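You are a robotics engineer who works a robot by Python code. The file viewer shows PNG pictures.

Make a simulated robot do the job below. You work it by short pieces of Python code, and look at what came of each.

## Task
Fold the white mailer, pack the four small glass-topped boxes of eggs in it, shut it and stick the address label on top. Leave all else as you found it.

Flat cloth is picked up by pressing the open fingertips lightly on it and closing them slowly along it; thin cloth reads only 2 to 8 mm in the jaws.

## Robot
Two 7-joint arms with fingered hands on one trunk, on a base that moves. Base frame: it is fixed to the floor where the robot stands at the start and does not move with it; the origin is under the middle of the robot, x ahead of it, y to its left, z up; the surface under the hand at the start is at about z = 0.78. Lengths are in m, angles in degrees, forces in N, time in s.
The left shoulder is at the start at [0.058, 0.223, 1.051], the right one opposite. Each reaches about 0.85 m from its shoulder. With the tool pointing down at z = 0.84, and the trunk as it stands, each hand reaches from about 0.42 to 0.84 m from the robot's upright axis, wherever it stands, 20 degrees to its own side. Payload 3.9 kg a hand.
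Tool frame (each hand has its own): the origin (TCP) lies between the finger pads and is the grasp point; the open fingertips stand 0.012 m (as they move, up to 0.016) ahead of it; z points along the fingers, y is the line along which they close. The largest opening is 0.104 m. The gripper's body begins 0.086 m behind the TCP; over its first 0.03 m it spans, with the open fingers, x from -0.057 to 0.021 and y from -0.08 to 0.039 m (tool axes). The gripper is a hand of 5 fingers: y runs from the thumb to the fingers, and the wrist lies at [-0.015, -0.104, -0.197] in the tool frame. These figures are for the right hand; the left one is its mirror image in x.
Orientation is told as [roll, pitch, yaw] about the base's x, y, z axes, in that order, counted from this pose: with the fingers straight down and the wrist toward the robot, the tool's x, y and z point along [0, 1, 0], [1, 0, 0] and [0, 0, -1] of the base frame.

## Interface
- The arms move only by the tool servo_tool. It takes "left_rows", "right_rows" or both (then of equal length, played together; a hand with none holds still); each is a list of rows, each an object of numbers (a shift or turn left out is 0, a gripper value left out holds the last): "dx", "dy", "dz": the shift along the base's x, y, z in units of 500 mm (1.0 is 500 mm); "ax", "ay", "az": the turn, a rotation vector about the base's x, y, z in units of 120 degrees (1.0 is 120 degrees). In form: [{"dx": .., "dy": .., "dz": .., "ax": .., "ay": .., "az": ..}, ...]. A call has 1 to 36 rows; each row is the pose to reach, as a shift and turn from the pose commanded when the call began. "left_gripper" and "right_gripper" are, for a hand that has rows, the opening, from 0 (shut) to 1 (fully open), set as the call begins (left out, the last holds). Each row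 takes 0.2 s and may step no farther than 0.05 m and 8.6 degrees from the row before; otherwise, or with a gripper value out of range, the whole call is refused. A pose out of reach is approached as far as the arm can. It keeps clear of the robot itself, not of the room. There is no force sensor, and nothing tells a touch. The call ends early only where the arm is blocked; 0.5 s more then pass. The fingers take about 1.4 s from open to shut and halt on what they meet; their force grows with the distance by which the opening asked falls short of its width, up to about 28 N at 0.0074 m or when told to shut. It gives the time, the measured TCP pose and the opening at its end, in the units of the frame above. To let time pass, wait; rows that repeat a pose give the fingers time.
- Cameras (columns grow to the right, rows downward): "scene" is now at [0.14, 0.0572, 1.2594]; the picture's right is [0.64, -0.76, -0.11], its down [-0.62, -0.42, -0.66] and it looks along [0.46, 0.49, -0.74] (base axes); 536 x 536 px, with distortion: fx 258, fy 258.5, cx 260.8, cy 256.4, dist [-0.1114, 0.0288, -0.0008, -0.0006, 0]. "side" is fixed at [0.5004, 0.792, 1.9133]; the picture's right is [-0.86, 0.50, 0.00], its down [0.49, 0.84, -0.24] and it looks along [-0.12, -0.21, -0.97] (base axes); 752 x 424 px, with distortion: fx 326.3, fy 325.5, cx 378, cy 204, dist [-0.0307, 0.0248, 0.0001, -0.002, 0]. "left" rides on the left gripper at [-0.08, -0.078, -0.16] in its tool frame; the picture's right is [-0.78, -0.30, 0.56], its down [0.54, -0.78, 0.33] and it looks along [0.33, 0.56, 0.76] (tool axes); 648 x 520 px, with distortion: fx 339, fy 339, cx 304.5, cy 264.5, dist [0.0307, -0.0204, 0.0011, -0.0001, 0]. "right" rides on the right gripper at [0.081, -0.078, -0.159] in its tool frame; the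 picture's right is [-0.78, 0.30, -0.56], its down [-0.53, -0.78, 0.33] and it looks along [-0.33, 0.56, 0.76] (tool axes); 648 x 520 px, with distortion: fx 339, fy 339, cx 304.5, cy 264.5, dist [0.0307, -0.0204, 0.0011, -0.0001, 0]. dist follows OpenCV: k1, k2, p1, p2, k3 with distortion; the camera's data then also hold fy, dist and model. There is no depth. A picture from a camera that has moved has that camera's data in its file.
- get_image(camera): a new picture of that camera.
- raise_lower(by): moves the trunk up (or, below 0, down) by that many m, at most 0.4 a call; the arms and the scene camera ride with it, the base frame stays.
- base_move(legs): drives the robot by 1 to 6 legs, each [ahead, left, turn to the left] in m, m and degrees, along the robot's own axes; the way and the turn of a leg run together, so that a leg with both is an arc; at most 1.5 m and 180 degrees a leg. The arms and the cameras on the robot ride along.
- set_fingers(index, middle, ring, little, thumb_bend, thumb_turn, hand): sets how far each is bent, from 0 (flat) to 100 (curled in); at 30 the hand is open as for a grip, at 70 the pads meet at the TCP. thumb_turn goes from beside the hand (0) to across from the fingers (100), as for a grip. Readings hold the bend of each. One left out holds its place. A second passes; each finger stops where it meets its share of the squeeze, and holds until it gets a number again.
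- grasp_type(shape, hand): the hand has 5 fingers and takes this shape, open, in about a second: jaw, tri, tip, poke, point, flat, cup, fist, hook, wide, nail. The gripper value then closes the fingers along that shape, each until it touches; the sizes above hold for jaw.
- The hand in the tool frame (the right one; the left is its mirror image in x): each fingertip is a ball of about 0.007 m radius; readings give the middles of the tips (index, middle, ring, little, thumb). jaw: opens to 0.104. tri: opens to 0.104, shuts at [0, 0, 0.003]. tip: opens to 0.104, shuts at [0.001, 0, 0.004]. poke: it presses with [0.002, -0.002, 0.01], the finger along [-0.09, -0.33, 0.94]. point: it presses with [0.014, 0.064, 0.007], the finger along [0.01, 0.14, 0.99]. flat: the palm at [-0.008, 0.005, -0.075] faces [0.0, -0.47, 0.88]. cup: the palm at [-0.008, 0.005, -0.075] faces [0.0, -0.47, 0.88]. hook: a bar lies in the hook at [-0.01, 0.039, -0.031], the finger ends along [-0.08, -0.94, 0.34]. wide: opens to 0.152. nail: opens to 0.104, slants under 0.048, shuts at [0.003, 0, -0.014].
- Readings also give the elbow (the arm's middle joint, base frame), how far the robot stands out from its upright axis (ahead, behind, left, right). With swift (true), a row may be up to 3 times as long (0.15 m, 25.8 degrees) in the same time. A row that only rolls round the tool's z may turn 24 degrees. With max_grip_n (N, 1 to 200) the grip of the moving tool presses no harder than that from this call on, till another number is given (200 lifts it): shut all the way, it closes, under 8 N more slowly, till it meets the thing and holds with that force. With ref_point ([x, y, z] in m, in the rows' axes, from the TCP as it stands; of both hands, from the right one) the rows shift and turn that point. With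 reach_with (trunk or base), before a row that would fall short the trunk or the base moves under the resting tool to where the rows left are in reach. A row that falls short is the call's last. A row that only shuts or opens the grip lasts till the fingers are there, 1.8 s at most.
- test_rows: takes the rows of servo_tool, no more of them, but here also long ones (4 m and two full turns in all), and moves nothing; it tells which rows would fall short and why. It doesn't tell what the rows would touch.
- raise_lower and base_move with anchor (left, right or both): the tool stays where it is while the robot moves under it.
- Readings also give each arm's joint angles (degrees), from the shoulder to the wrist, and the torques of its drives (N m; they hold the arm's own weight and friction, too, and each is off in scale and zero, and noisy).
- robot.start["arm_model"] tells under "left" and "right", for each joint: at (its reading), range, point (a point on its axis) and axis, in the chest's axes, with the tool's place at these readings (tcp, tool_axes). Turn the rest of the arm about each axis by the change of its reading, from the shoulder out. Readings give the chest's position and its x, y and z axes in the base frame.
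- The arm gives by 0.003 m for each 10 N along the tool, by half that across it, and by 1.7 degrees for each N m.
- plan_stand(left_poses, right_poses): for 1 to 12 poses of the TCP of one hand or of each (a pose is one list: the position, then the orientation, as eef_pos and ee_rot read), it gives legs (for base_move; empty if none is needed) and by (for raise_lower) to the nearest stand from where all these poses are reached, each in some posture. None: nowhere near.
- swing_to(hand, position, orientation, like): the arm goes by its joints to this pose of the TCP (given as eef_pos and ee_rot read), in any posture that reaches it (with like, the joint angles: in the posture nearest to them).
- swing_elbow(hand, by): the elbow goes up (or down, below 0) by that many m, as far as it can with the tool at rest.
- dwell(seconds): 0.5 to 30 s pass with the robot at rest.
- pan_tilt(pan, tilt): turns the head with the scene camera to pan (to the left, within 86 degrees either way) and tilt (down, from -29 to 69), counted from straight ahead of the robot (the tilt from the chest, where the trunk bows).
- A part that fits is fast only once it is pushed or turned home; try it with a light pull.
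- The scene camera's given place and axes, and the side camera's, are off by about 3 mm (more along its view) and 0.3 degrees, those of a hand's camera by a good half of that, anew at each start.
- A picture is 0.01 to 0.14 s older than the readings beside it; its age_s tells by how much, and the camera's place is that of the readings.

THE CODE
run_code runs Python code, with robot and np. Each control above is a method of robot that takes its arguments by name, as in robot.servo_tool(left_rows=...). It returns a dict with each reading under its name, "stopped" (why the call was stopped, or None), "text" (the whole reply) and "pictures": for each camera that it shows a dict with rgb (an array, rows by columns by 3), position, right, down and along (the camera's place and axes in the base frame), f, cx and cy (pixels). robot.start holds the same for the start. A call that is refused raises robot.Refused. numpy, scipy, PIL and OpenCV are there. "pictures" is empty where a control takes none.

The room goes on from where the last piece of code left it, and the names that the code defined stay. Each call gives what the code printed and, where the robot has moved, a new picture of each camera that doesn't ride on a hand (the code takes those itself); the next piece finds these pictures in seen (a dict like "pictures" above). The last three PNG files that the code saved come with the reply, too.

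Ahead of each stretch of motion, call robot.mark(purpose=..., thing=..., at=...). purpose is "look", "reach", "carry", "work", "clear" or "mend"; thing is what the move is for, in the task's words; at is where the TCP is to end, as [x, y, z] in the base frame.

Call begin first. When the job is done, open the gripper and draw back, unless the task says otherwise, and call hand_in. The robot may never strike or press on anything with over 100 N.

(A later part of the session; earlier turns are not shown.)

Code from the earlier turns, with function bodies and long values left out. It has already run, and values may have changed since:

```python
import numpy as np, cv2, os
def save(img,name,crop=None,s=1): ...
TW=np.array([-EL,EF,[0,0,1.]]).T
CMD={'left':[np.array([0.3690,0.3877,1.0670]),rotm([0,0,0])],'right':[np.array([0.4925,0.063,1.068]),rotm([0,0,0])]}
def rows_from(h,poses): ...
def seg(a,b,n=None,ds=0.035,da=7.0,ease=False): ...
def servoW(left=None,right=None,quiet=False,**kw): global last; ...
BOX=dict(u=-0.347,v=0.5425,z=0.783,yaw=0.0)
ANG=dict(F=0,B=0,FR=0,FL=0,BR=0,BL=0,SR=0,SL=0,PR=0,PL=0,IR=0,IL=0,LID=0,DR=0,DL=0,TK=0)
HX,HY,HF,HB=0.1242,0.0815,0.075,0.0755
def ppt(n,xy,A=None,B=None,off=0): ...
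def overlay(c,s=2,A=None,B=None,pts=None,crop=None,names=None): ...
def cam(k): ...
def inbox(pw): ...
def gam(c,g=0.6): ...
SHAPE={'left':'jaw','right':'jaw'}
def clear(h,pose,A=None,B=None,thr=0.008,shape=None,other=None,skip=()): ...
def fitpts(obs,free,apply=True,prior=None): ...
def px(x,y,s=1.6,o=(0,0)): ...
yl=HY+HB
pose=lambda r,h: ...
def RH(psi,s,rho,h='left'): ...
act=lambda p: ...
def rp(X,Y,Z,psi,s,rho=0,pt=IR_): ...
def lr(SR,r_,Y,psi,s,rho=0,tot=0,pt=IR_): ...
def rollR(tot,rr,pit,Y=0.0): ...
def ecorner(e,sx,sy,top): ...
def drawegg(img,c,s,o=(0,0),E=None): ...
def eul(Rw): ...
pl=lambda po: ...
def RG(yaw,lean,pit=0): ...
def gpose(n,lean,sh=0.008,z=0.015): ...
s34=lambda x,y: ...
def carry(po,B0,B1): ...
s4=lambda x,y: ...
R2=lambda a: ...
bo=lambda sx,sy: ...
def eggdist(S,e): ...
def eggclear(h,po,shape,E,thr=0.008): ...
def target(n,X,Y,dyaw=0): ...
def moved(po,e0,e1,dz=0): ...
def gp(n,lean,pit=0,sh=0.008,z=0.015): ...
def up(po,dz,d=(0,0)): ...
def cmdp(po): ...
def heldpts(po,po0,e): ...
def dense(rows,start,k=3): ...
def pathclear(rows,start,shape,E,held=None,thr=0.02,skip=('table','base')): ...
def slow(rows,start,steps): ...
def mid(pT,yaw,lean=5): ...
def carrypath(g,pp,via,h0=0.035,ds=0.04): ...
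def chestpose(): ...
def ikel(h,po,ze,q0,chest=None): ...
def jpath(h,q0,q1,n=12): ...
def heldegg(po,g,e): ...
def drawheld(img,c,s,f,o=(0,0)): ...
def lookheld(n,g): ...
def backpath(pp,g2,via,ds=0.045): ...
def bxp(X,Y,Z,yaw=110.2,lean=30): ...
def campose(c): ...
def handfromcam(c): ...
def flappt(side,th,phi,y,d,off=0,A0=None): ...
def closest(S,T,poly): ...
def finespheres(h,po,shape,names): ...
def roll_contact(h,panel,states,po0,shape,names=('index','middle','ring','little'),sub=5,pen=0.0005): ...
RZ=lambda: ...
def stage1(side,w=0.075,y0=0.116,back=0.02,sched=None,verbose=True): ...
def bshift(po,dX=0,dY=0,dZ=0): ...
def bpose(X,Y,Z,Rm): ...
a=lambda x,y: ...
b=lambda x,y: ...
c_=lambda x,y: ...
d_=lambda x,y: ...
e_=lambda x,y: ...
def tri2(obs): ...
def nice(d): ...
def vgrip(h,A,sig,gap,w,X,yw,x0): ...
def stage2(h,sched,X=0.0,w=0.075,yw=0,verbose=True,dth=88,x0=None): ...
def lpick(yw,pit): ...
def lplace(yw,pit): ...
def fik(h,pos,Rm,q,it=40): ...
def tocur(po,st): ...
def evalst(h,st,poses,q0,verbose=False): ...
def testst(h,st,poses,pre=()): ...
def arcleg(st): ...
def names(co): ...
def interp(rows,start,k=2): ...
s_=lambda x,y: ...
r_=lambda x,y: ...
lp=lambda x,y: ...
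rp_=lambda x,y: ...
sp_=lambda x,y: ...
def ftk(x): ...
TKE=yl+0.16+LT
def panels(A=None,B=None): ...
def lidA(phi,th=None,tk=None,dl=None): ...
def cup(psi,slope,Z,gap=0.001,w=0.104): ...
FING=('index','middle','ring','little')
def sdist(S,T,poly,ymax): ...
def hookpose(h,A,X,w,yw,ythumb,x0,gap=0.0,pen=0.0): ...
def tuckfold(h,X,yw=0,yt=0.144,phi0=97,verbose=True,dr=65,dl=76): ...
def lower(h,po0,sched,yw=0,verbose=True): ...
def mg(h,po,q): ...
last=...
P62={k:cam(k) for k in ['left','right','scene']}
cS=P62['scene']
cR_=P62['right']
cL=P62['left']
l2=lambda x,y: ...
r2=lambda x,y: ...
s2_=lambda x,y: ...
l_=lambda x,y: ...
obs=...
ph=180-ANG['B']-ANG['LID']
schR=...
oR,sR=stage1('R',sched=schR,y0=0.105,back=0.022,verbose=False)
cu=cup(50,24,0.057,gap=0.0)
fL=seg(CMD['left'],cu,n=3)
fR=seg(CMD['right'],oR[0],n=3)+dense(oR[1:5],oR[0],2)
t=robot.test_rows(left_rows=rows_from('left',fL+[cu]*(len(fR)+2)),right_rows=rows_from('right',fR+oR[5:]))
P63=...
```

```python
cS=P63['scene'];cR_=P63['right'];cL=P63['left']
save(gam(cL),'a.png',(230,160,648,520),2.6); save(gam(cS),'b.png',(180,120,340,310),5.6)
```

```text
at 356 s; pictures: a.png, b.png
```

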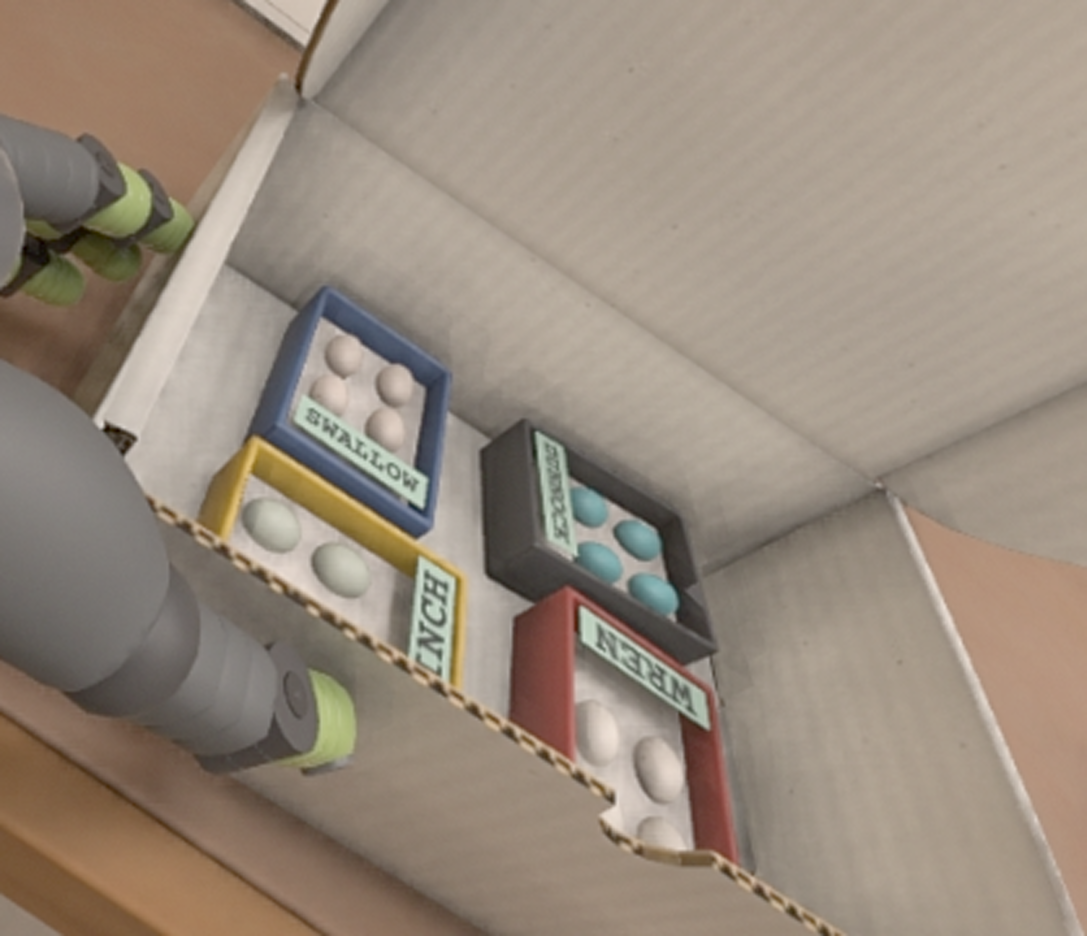

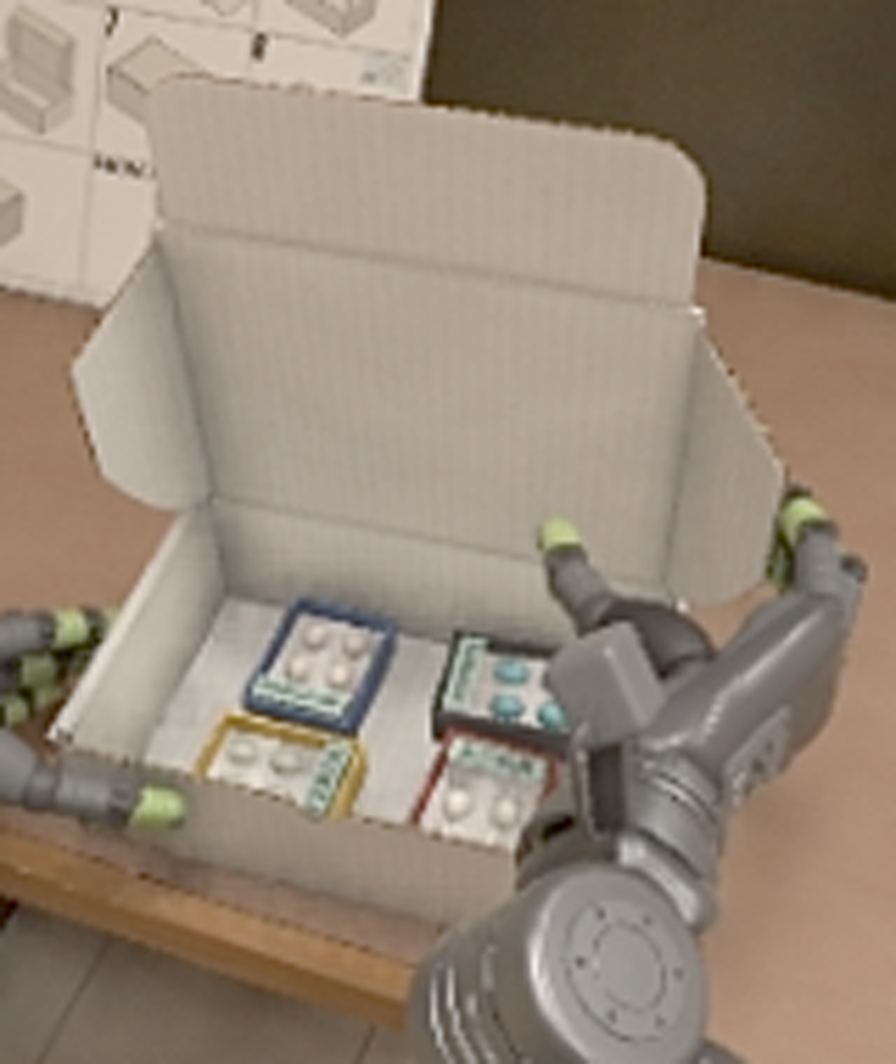

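```python
s3=lambda x,y:px(x,y,5.6,(180,120))
obs=[(cL,l2(97,415),'SL',(-0.2017,-0.0828)),(cL,l2(283,75),'SL',(-0.2017,0.0828)),(cL,l2(612,797),'F',(-0.0125,-HY-HF)),(cL,l2(712,856),'F',(0.0125,-HY-HF)),(cL,l2(200,535),'F',(-0.1,-HY-HF),(0.1,-HY-HF)),(cL,l2(400,880),'base',bo(-1,-1),bo(1,-1)),(cL,l2(893,490),'SR',(0.2017,0.0828)),(cL,l2(600,300),'LID',(-0.1,yl,0),(0.1,yl,0)),(cL,l2(260,283),'base',(-0.1,HY-0.001,0),(0.1,HY-0.001,0)),(cL,l_(722,36),'DL',(-0.18,yl+0.13)),
(cR_,l_(291,411),'LID',(0.1142,yl+0.16,0)),(cR_,l_(465,378),'DR',(0.18,yl+0.13)),(cR_,l_(40,369),'TK',(-0.08,TKE),(0.08,TKE)),
(cS,s3(48,735),'SL',(-0.2017,-0.0828)),(cS,s3(72,368),'DL',(-0.18,yl+0.13)),(cS,s3(784,470),'DR',(0.18,yl+0.13)),(cS,s3(703,312),'LID',(0.1142,yl+0.16)),(cS,s3(155,225),'LID',(-0.1142,yl+0.16)),(cS,s3(450,107),'TK',(-0.08,TKE),(0.08,TKE)),(cS,s3(335,822),'F',(0,-HY-HF+0.01)),(cS,s3(228,598),'base',(-0.117,HY-0.001,0))]
ANG.update(DR=45,B=88,LID=4)
A,B=fitpts(obs,['u','v','z','yaw','rx','ry','F','B','LID','DR','DL'],prior=[60,60,5,60,5,5,5,3,60,60,60],apply=False)
A,B=fitpts(obs,['u','v','yaw','F','B','LID','DR','DL'],prior=[60,60,60,5,3,60,60,60])
save(overlay(gam(cL),1.6),'a.png'); save(overlay(gam(cR_),1.6),'b.png'); save(overlay(gam(cS),4,crop=(150,100,410,320)),'c.png')
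for h in CMD: print(h,{k:v for k,v in clear(h,pose(last,h),thr=0.01).items() if k[-2:] not in ('FL','BL','IL')})
```

```text
{'u': -0.4272, 'v': 0.4707, 'z': 0.7807, 'yaw': 2.6578, 'rx': 0.1701, 'ry': -1.4077, 'F': 84.9021, 'B': 91.9793, 'LID': 0.2652, 'DR': 44.986, 'DL': 76.0578} res [-0.7  2.1  2.2 -1.8 -1.6 -2.1  2.2  1.9  0.5  1.7  3.4 -1.8  1.6 -1.1  0.2 -0.2 -0.3  2.4  0.6  0.1 -4.9 -0.4 -1.5 -0.3 -0.3  0.2  0.4 -1.3 -0.4  0.7 -0.9 -1.  -4.5  0.1  1.1 -0.4]
{'u': -0.4308, 'v': 0.4686, 'yaw': 3.4639, 'F': 85.5903, 'B': 85.303, 'LID': 8.8896, 'DR': 42.8526, 'DL': 75.3381} res [-1.1  1.8  0.8 -5.7 -0.3 -1.6  2.7  2.2  1.5  0.1 -2.1 -2.4  4.9 -0.8  2.7 -3.1  4.   2.7  4.7  0.9 -8.2 -1.7 -1.5 -0.1 -1.1  1.4  0.3 -0.7 -0.2  0.9 -2.  -1.1 -5.   0.  -1.  -0.7]
left {'thumb-F': 0, 'index-SL': -2, 'index-PL': 9, 'middle-SL': 3}
right {'index-DR': -5, 'middle-DR': -6, 'ring-DR': -8, 'little-DR': 9}
at 356 s; pictures: a.png, b.png, c.png
```

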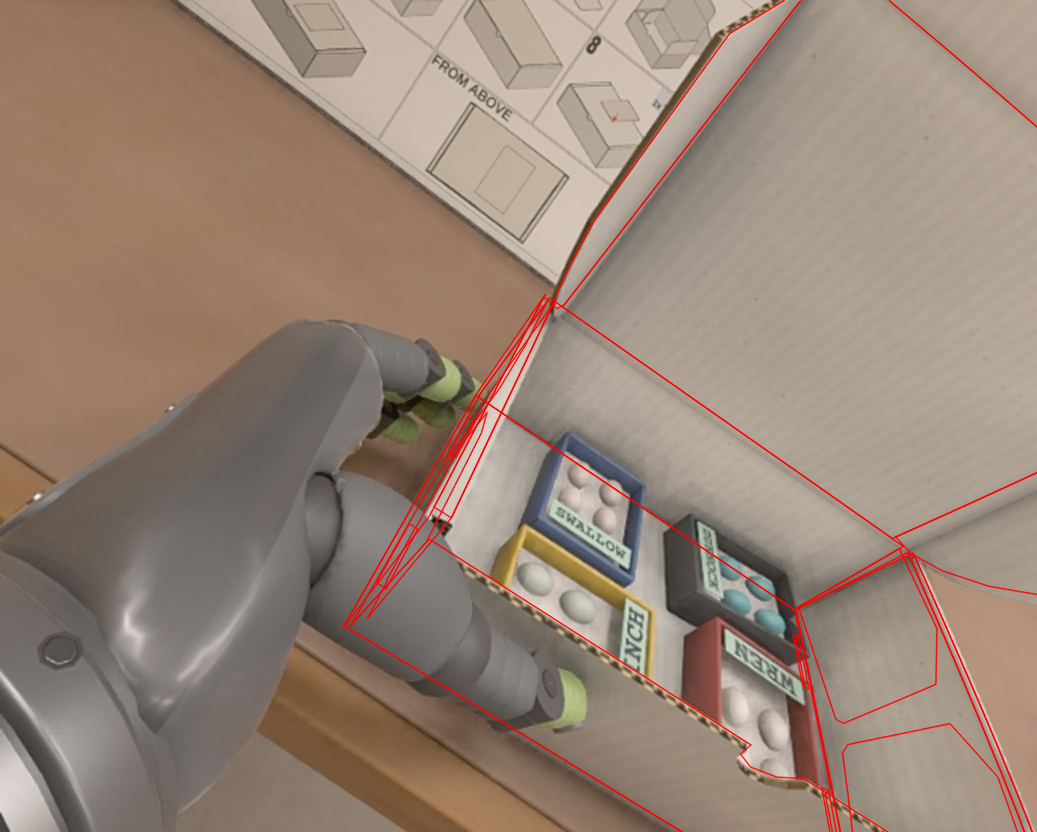

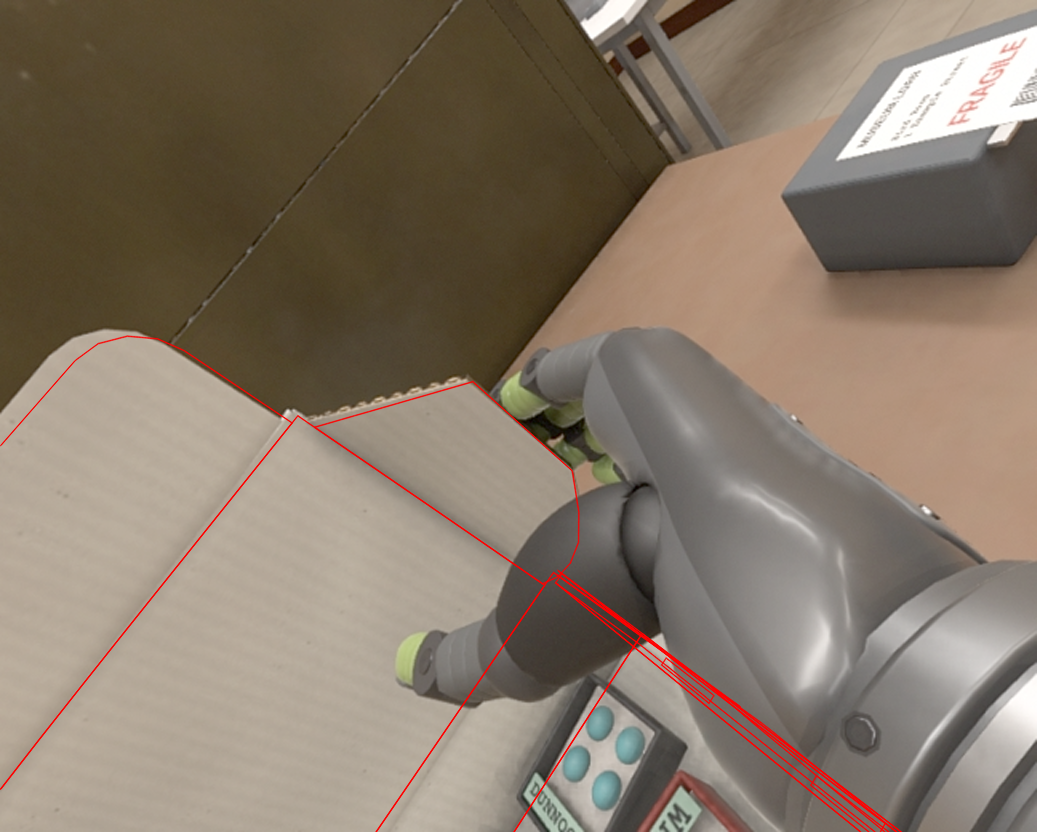

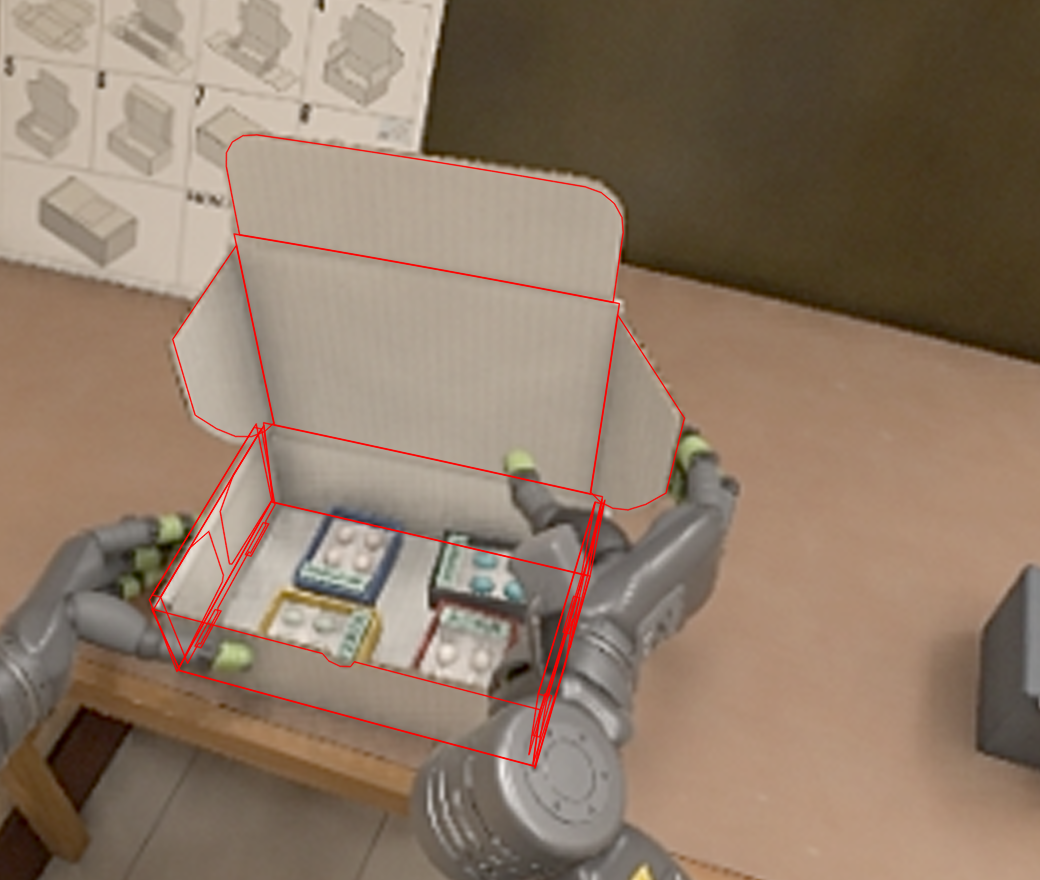

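```python
A1,B1=fitpts(obs,['u','v','z','yaw','rx','ry','F','B','LID','DR','DL'],prior=[60,60,3,60,3,5,5,5,60,60,60],apply=False)
ANG.update(A1); BOX.update(B1)
S,lab=finespheres('right',pose(last,'right'),SHAPE['right'],FING); d,q,n,i=closest(S,*panels()['DR']); print(round(d*1000,1),lab[i],np.round((q[0]-0.1142)*1000),np.round((q[1]-yl)*1000))
tilted=ppt('DR',(q[0],q[1])); BOX.update(rx=0,ry=0,z=0.7814); ANG.update(B=90,LID=B1 and (A1['B']+A1['LID']+B1['rx']-90)); flat_=ppt('DR',(q[0],q[1])); dlt=flat_-tilted; print(dlt*1000,ANG['LID'])
ph=180-ANG['B']-ANG['LID']
def stR(th,phi,psi,slope): A=lidA(phi,th,None,76); return (A,RH(psi,slope,0,'right'))
Rn=TW.T@CMD['right'][1]
st=[(dict(ANG),Rn)]+[stR(*x) for x in ((58,89,32,8),(72,90,33,8),(86,91,35,8),(98,92,37,8),(108,92,39,8),(117,92,41,8))]
o,info=roll_contact('right','DR',st,(CMD['right'][0]+TW@dlt,CMD['right'][1]),SHAPE['right'])
o=[bshift(p,0,0,-0.0015) for p in o]
for p,(q,n,lb),s_ in zip(o,info,st): print(np.round(inbox(p[0]),3),lb,round((q[0]-0.1142)*1000),nice(clear('right',p,s_[0],thr=0.006,other=CMD['left'])))
print(np.round(inbox(CMD['right'][0]),3))
t=robot.test_rows(right_rows=rows_from('right',o[1:])); print(t['text'][:100])
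if 'every row' in t['text']:
    r=servoW(right=o[1:]); oR2=o; stR2=st
    P64={k:cam(k) for k in ['left','right','scene']}; Aq=st[-1][0]
    save(overlay(gam(P64['left']),1.6,Aq),'a.png'); save(overlay(gam(P64['right']),1.6,Aq),'b.png'); save(overlay(gam(P64['scene']),4,Aq,crop=(150,100,410,320)),'c.png')
```

```text
{'u': -0.4271, 'v': 0.4707, 'z': 0.7807, 'yaw': 2.6542, 'rx': 0.1683, 'ry': -1.4194, 'F': 84.8745, 'B': 92.1732, 'LID': 0.0278, 'DR': 44.9952, 'DL': 76.0654} res [-0.7  2.1  2.2 -1.7 -1.6 -2.   2.2  1.9  0.5  1.7  3.4 -1.9  1.5 -1.1  0.2 -0.2 -0.3  2.4  0.6  0.1 -4.9 -0.4 -1.5 -0.4 -0.2  0.1  0.4 -1.3 -0.3  0.6 -0.9 -1.  -4.5  0.1  1.1 -0.4]
-0.9 ('ring', 0) 58.0 68.0
[ 3.4242  3.247  -3.2779] 2.3693356947129303
[0.12  0.024 0.169] ('ring', 0) 57 {'index-DR': 0, 'middle-DR': 0, 'ring-DR': -1, 'little-DR': 5}
[0.111 0.021 0.169] ('middle', 0) 48 {'index-DR': 0, 'middle-DR': -1, 'ring-DR': 0}
[0.101 0.017 0.17 ] ('index', 0) 45 {'index-DR': -1, 'middle-DR': 0, 'ring-DR': 2}
[0.092 0.017 0.171] ('index', 0) 43 {'index-DR': 0, 'middle-DR': 0, 'ring-DR': 4}
[0.084 0.018 0.171] ('index', 0) 41 {'index-DR': -1, 'middle-DR': 0, 'ring-DR': 5}
[0.078 0.019 0.171] ('index', 0) 39 {'index-DR': -1, 'middle-DR': 0}
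[0.074 0.02  0.171] ('index', 0) 38 {'index-DR': -1, 'middle-DR': 0}
[0.117 0.021 0.173]
every row is in reach
right fingertips at the last pose, as now bent (base frame): [[0.372, 0.497, 0
right err [ 1.4916 -0.7477 -0.385 ] rot [ 0.2039 -0.3584  0.0454] w 0.0758 q [15.4, 3.2, -42.3, 111.5, -57.9, -68.5, 141.4]
at 360 s; pictures: scene, side, a.png, b.png, c.png
```

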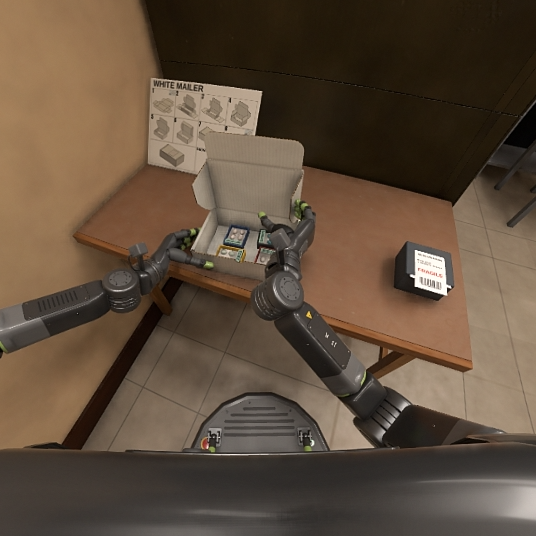

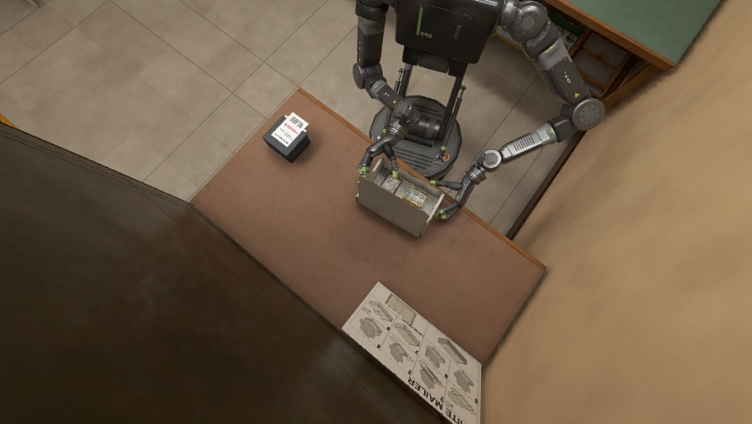

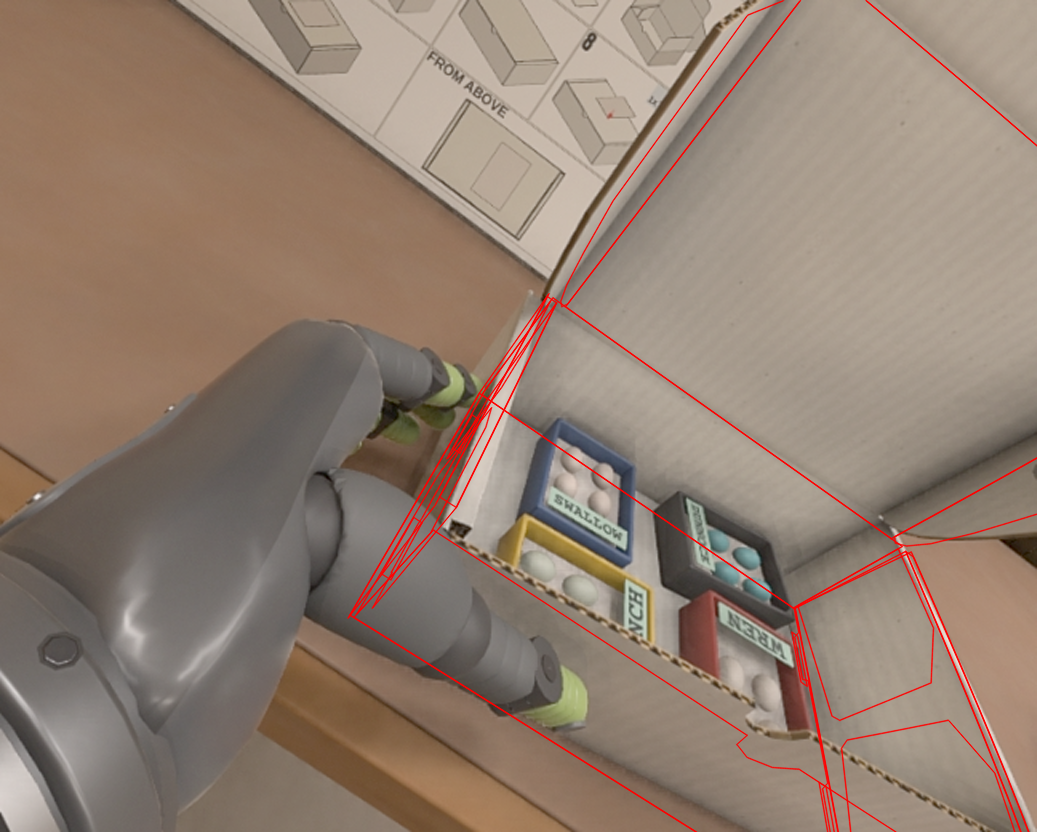

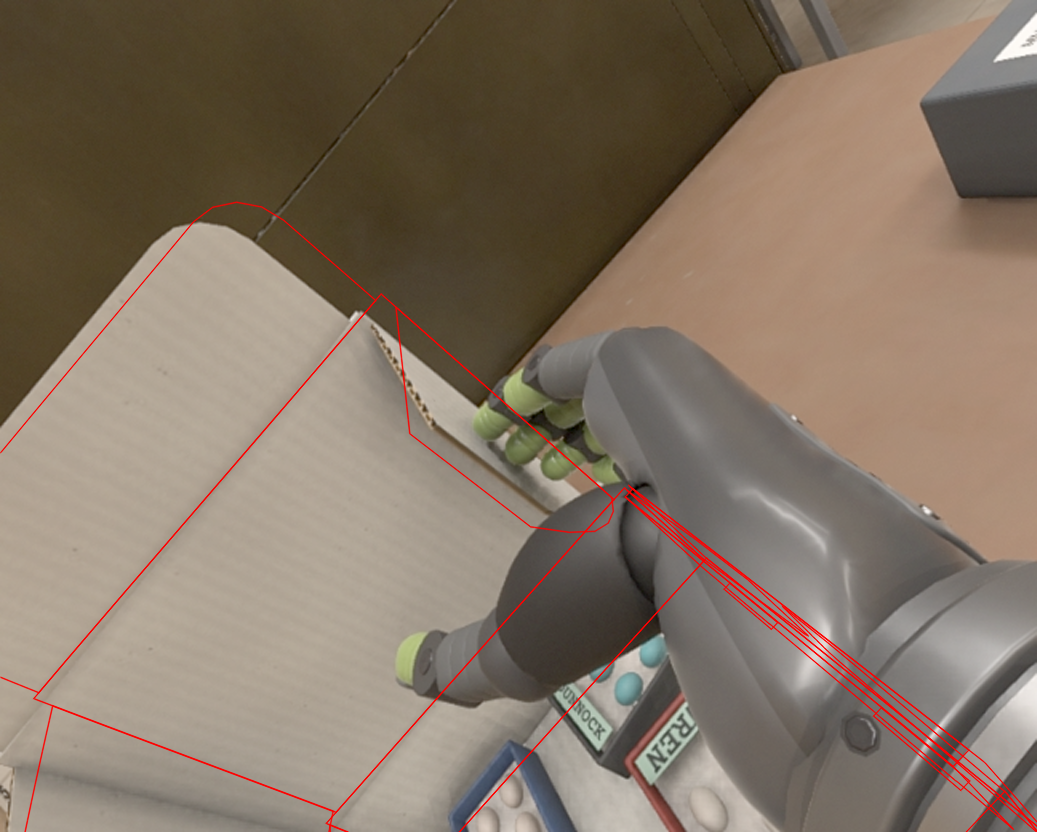

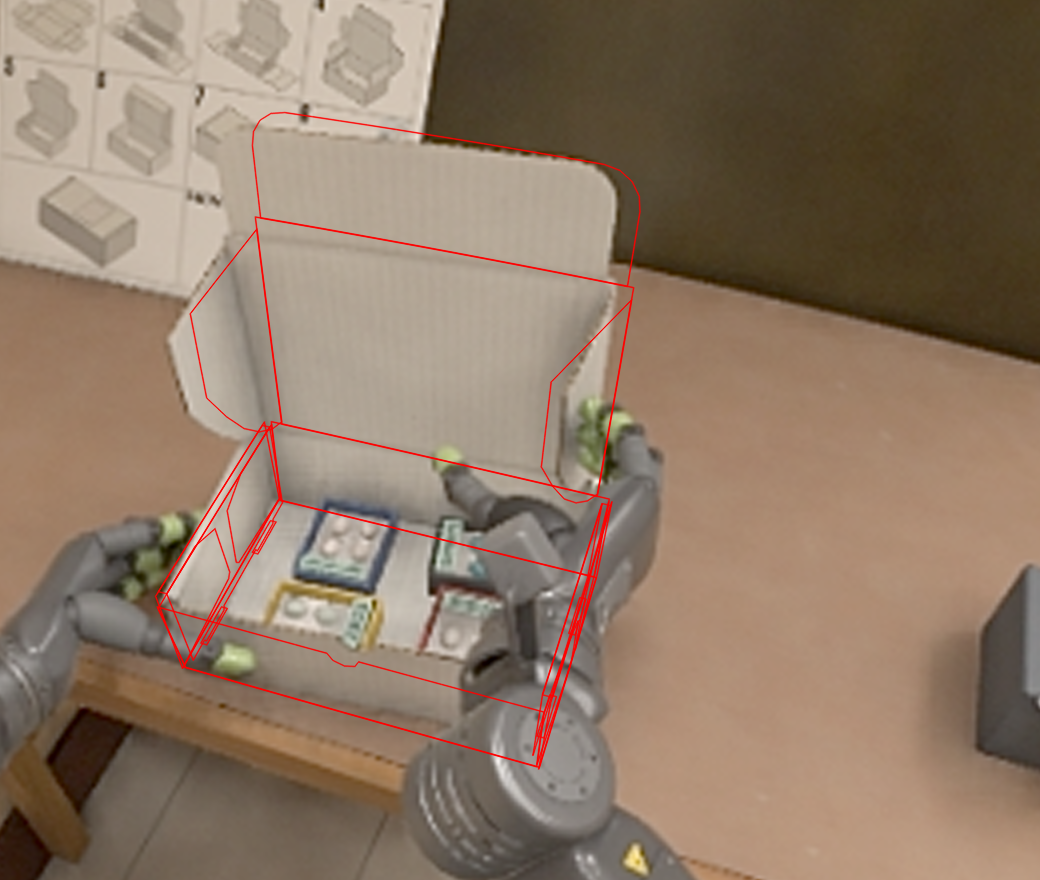

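```python
cS=P64['scene'];cR_=P64['right'];cL=P64['left']
save(gam(cL),'a.png',(230,160,648,520),2.6); save(gam(cS),'b.png',(180,120,340,310),5.6); save(gam(cR_),'c.png',(180,170,440,380),4)
print(last['left_fingertips'],last['right_fingertips'],(np.array(last['left_eef_pos'])-CMD['left'][0])@TW*1000)
```

```text
[[-0.0053, 0.059, 0.003], [0.0108, 0.0592, 0.0038], [0.0276, 0.0601, 0.0002], [0.0427, 0.0565, -0.019], [-0.0001, -0.0588, 0.0022]] [[0.0062, 0.0455, 0.0042], [-0.0118, 0.0438, 0.0043], [-0.0283, 0.0451, -0.0001], [-0.0419, 0.0465, -0.0132], [0.0002, -0.045, 0.0026]] [-2.4561 -1.2467 -0.9   ]
at 360 s; pictures: a.png, b.png, c.png
```

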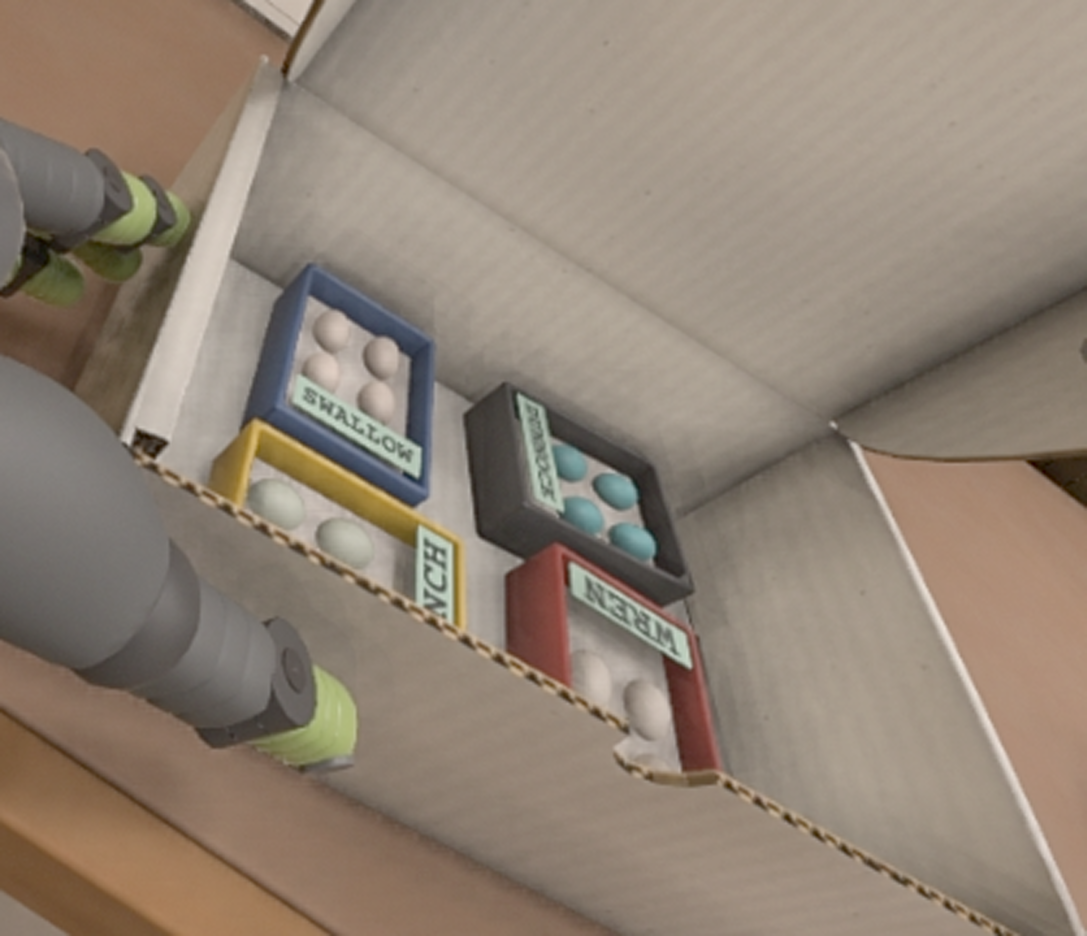

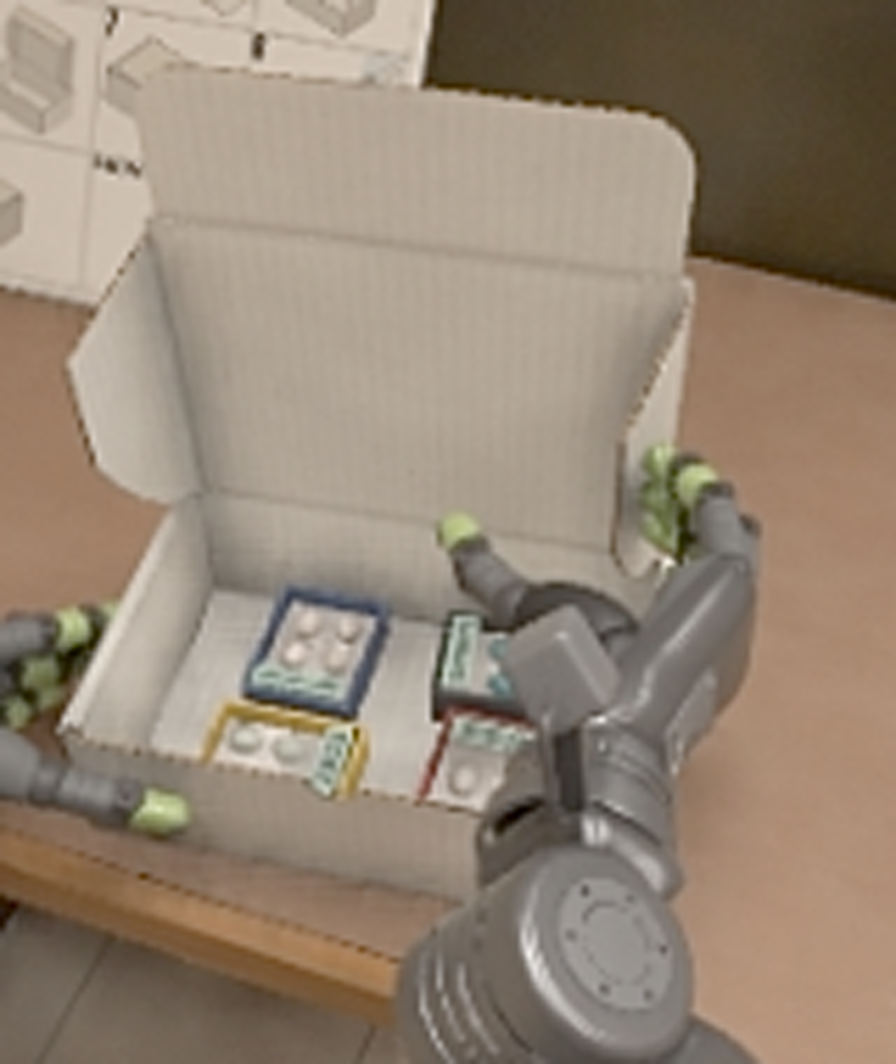

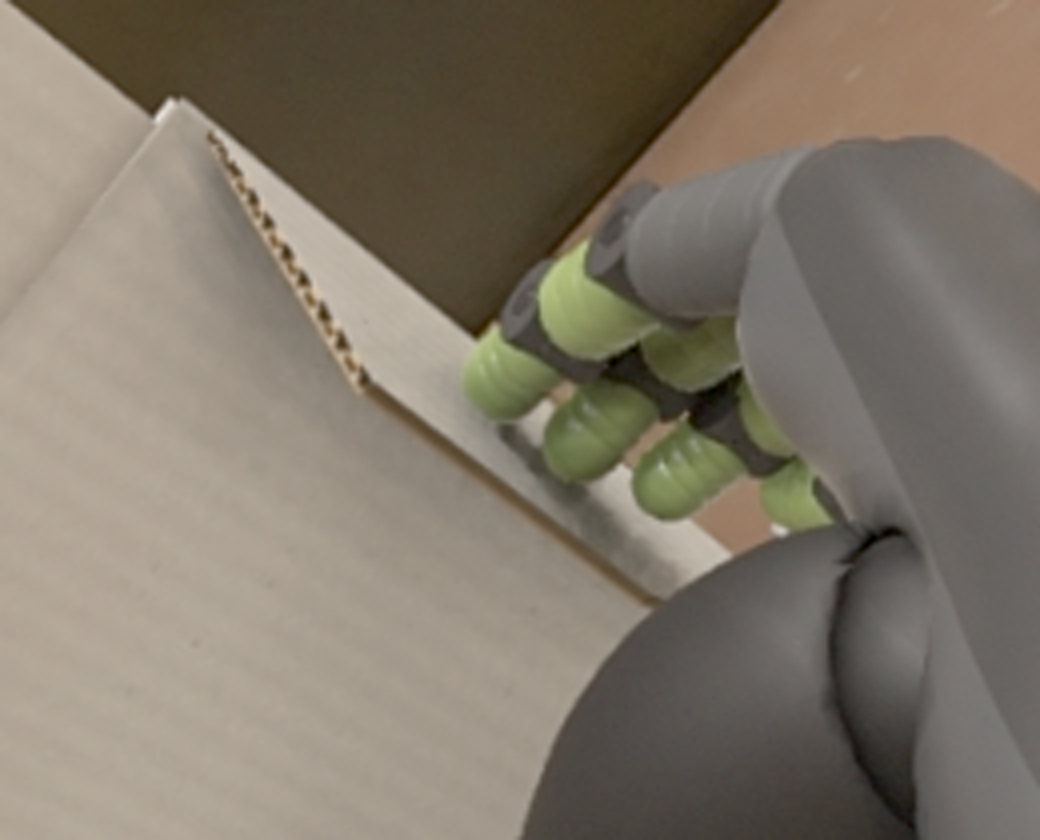

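```python
r4=lambda x,y:px(x,y,4,(180,170))
obs=[(cL,l2(122,437),'SL',(-0.2017,-0.0828)),(cL,l2(264,58),'SL',(-0.2017,0.0828)),(cL,l2(626,728),'F',(-0.0125,-HY-HF)),(cL,l2(720,777),'F',(0.0125,-HY-HF)),(cL,l2(200,497),'F',(-0.1,-HY-HF),(0.1,-HY-HF)),(cL,l2(500,868),'base',bo(-1,-1),bo(1,-1)),(cL,l2(848,437),'SR',(0.2017,0.0828)),(cL,l2(600,277),'LID',(-0.1,yl,0),(0.1,yl,0)),(cL,l2(260,273),'base',(-0.1,HY-0.001,0),(0.1,HY-0.001,0)),(cL,l_(718,28),'DL',(-0.18,yl+0.13)),
(cR_,r4(175,100),'LID',(0.1142,yl+0.16)),(cR_,r4(362,388),'DR',(0.18,yl+0.13)),(cR_,l_(90,330),'TK',(-0.08,TKE),(0.08,TKE)),(cR_,l_(8,757),'LID',(-0.1142,yl+0.16,0)),
(cS,s3(58,724),'SL',(-0.2017,-0.0828)),(cS,s3(67,362),'DL',(-0.18,yl+0.13)),(cS,s3(620,443),'DR',(0.18,yl+0.13)),(cS,s3(694,281),'LID',(0.1142,yl+0.16)),(cS,s3(149,220),'LID',(-0.1142,yl+0.16)),(cS,s3(450,92),'TK',(-0.08,TKE),(0.08,TKE)),(cS,s3(336,798),'F',(0,-HY-HF+0.01)),(cS,s3(214,589),'base',(-0.117,HY-0.001,0))]
ANG.update(DR=100,B=90,LID=2)
A1,B1=fitpts(obs,['u','v','z','yaw','rx','ry','F','B','SL','LID','DR','DL'],prior=[60,60,3,60,3,5,5,3,3,60,60,60])
save(overlay(gam(cL),1.6),'a.png'); save(overlay(gam(cR_),1.6),'b.png'); save(overlay(gam(cS),4,crop=(150,100,410,320)),'c.png')
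S,lab=finespheres('right',pose(last,'right'),SHAPE['right'],FING); d,q,n,i=closest(S,*panels()['DR']); print(round(d*1000,1),lab[i],np.round((q[0]-0.1142)*1000),np.round((q[1]-yl)*1000))
print([np.round(inbox(pose(last,'left')[0]+pose(last,'left')[1]@np.array(f)),3) for f in last['left_fingertips']])
```

```text
{'u': -0.4274, 'v': 0.4796, 'z': 0.7808, 'yaw': 7.5055, 'rx': -0.1018, 'ry': -1.083, 'F': 88.5587, 'B': 91.7527, 'SL': 88.9127, 'LID': 0.156, 'DR': 106.3737, 'DL': 75.8088} res [ 0.4 -0.6  0.2 -1.1 -1.5 -0.7  0.4  1.2  0.4 -1.9  2.  -3.7 -0.7 -2.6 -0.6  0.6  1.5 -0.5 -0.4 -0.6 -1.7 -2.2 -0.9  0.3  1.4  0.5  0.5 -0.3 -0.8 -0.3 -0.2  0.1 -0.7 -0.6  0.2  0.6  1.5  1. ]
1.2 ('index', 0) 41.0 101.0
[array([-0.136, -0.003,  0.06 ]), array([-0.141, -0.006,  0.045]), array([-0.15 , -0.011,  0.031]), array([-0.168, -0.027,  0.025]), array([-0.073, -0.102,  0.056])]
at 360 s; pictures: a.png, b.png, c.png
```

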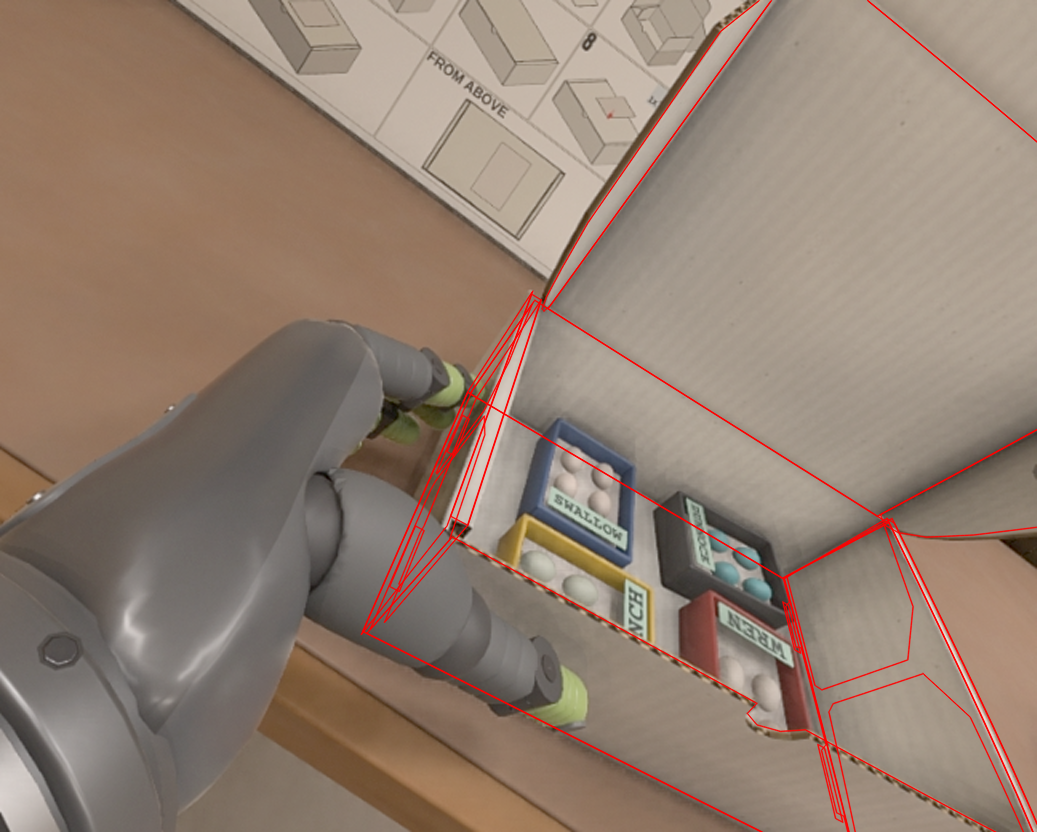

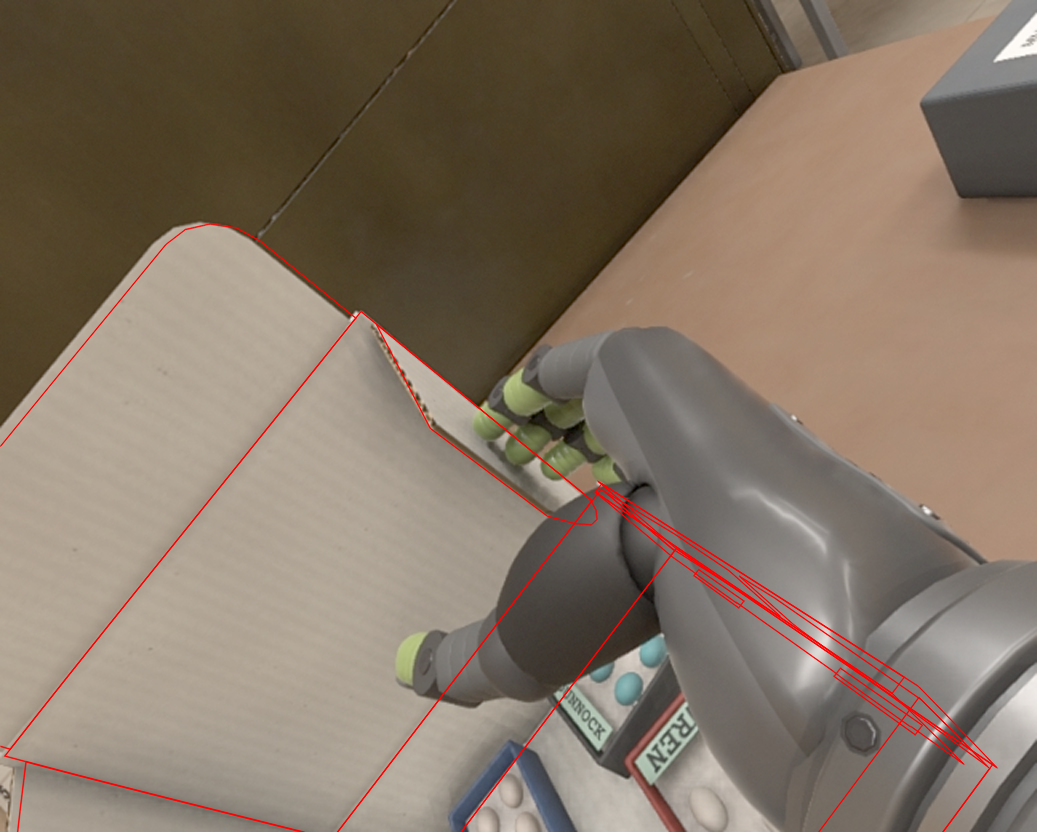

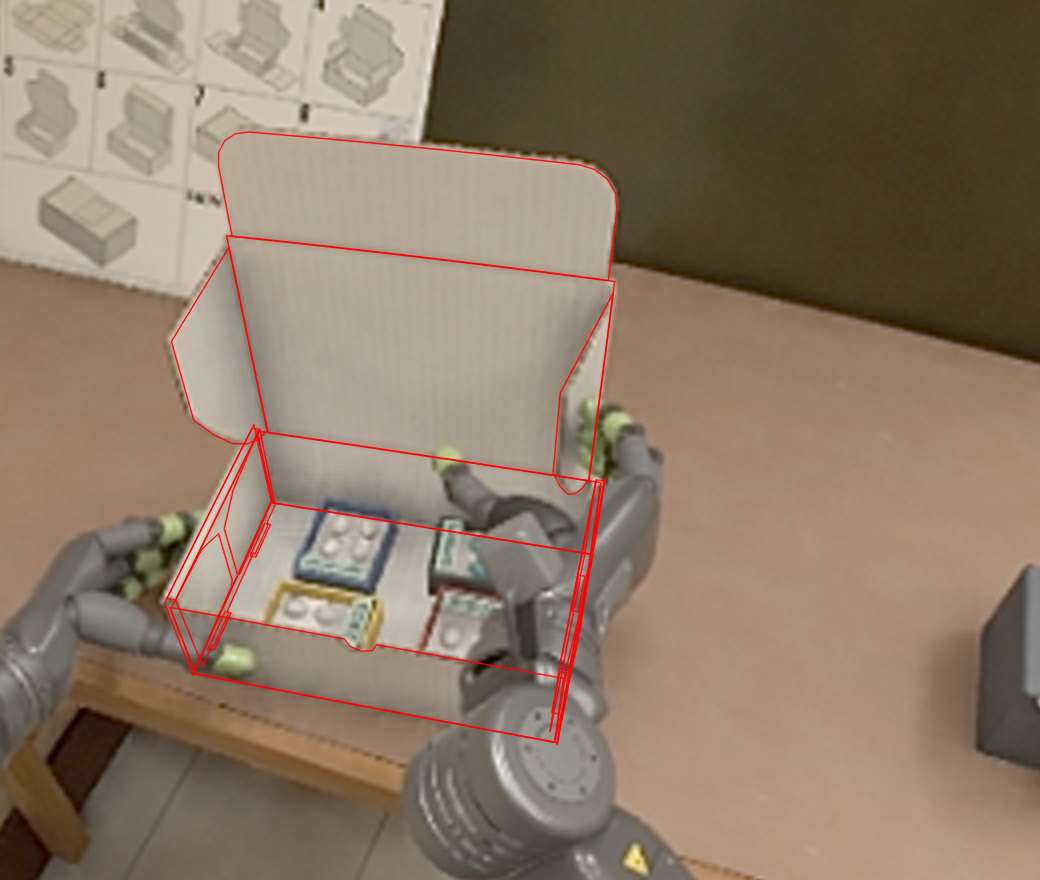

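```python
BOX.update(rx=0,ry=0,z=0.7814)
Rn=TW.T@CMD['right'][1]
def stR(th,psi,slope): return (dict(ANG,DR=th),RH(psi,slope,0,'right'))
st=[(dict(ANG),Rn)]+[stR(*x) for x in ((116,36,8),(126,37,8),(135,38,8),(143,39,8))]
o,info=roll_contact('right','DR',st,tuple(CMD['right']),SHAPE['right'])
off=CMD['right'][0]-o[0][0]; print(off@TW*1000)
o=[bshift((p+off,R_),0,-0.0015*i,-0.0008*i) for i,(p,R_) in enumerate(o)]
for p,(q,n,lb),s_ in zip(o,info,st): print(np.round(inbox(p[0]),3),lb,round((q[0]-0.1142)*1000),nice(clear('right',p,s_[0],thr=0.006,other=CMD['left'])))
t=robot.test_rows(right_rows=rows_from('right',o[1:])); print(t['text'][:100])
if 'every row' in t['text']:
    r=servoW(right=o[1:]); print(r['left_fingertips'],r['right_fingertips'])
    P65={k:cam(k) for k in ['left','right','scene']}; Aq=st[-1][0]
    save(overlay(gam(P65['left']),1.6,Aq),'a.png'); save(overlay(gam(P65['right']),1.6,Aq),'b.png'); save(overlay(gam(P65['scene']),4,Aq,crop=(150,100,410,320)),'c.png')
```

```text
[-3.1068  0.4843  0.0295]
[0.074 0.005 0.171] ('index', 0) 41 {'index-DR': -4, 'middle-DR': -2, 'ring-DR': 3}
[0.068 0.006 0.17 ] ('index', 0) 40 {'index-DR': -3, 'middle-DR': -1, 'ring-DR': 5}
[0.063 0.007 0.17 ] ('index', 0) 38 {'index-DR': -2, 'middle-DR': 0}
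[0.059 0.009 0.169] ('index', 0) 37 {'index-DR': 0, 'middle-DR': 2}
[0.056 0.011 0.168] ('index', 0) 36 {'index-DR': 2, 'middle-DR': 4}
every row is in reach
right fingertips at the last pose, as now bent (base frame): [[0.369, 0.518, 0
right err [-0.402   0.106   0.3769] rot [ 0.2894 -0.2761 -0.3055] w 0.077 q [17.6, 2.9, -43.2, 108.8, -56.1, -66.8, 142.1]
[[-0.0064, 0.0583, 0.0028], [0.0108, 0.0592, 0.0038], [0.0276, 0.0601, 0.0002], [0.0427, 0.0565, -0.019], [-0.0001, -0.0588, 0.0022]] [[0.0052, 0.0442, 0.0046], [-0.011, 0.0452, 0.0037], [-0.0283, 0.0451, -0.0001], [-0.0419, 0.0465, -0.0132], [0.0002, -0.045, 0.0026]]
at 362 s; pictures: scene, side, a.png, b.png, c.png
```

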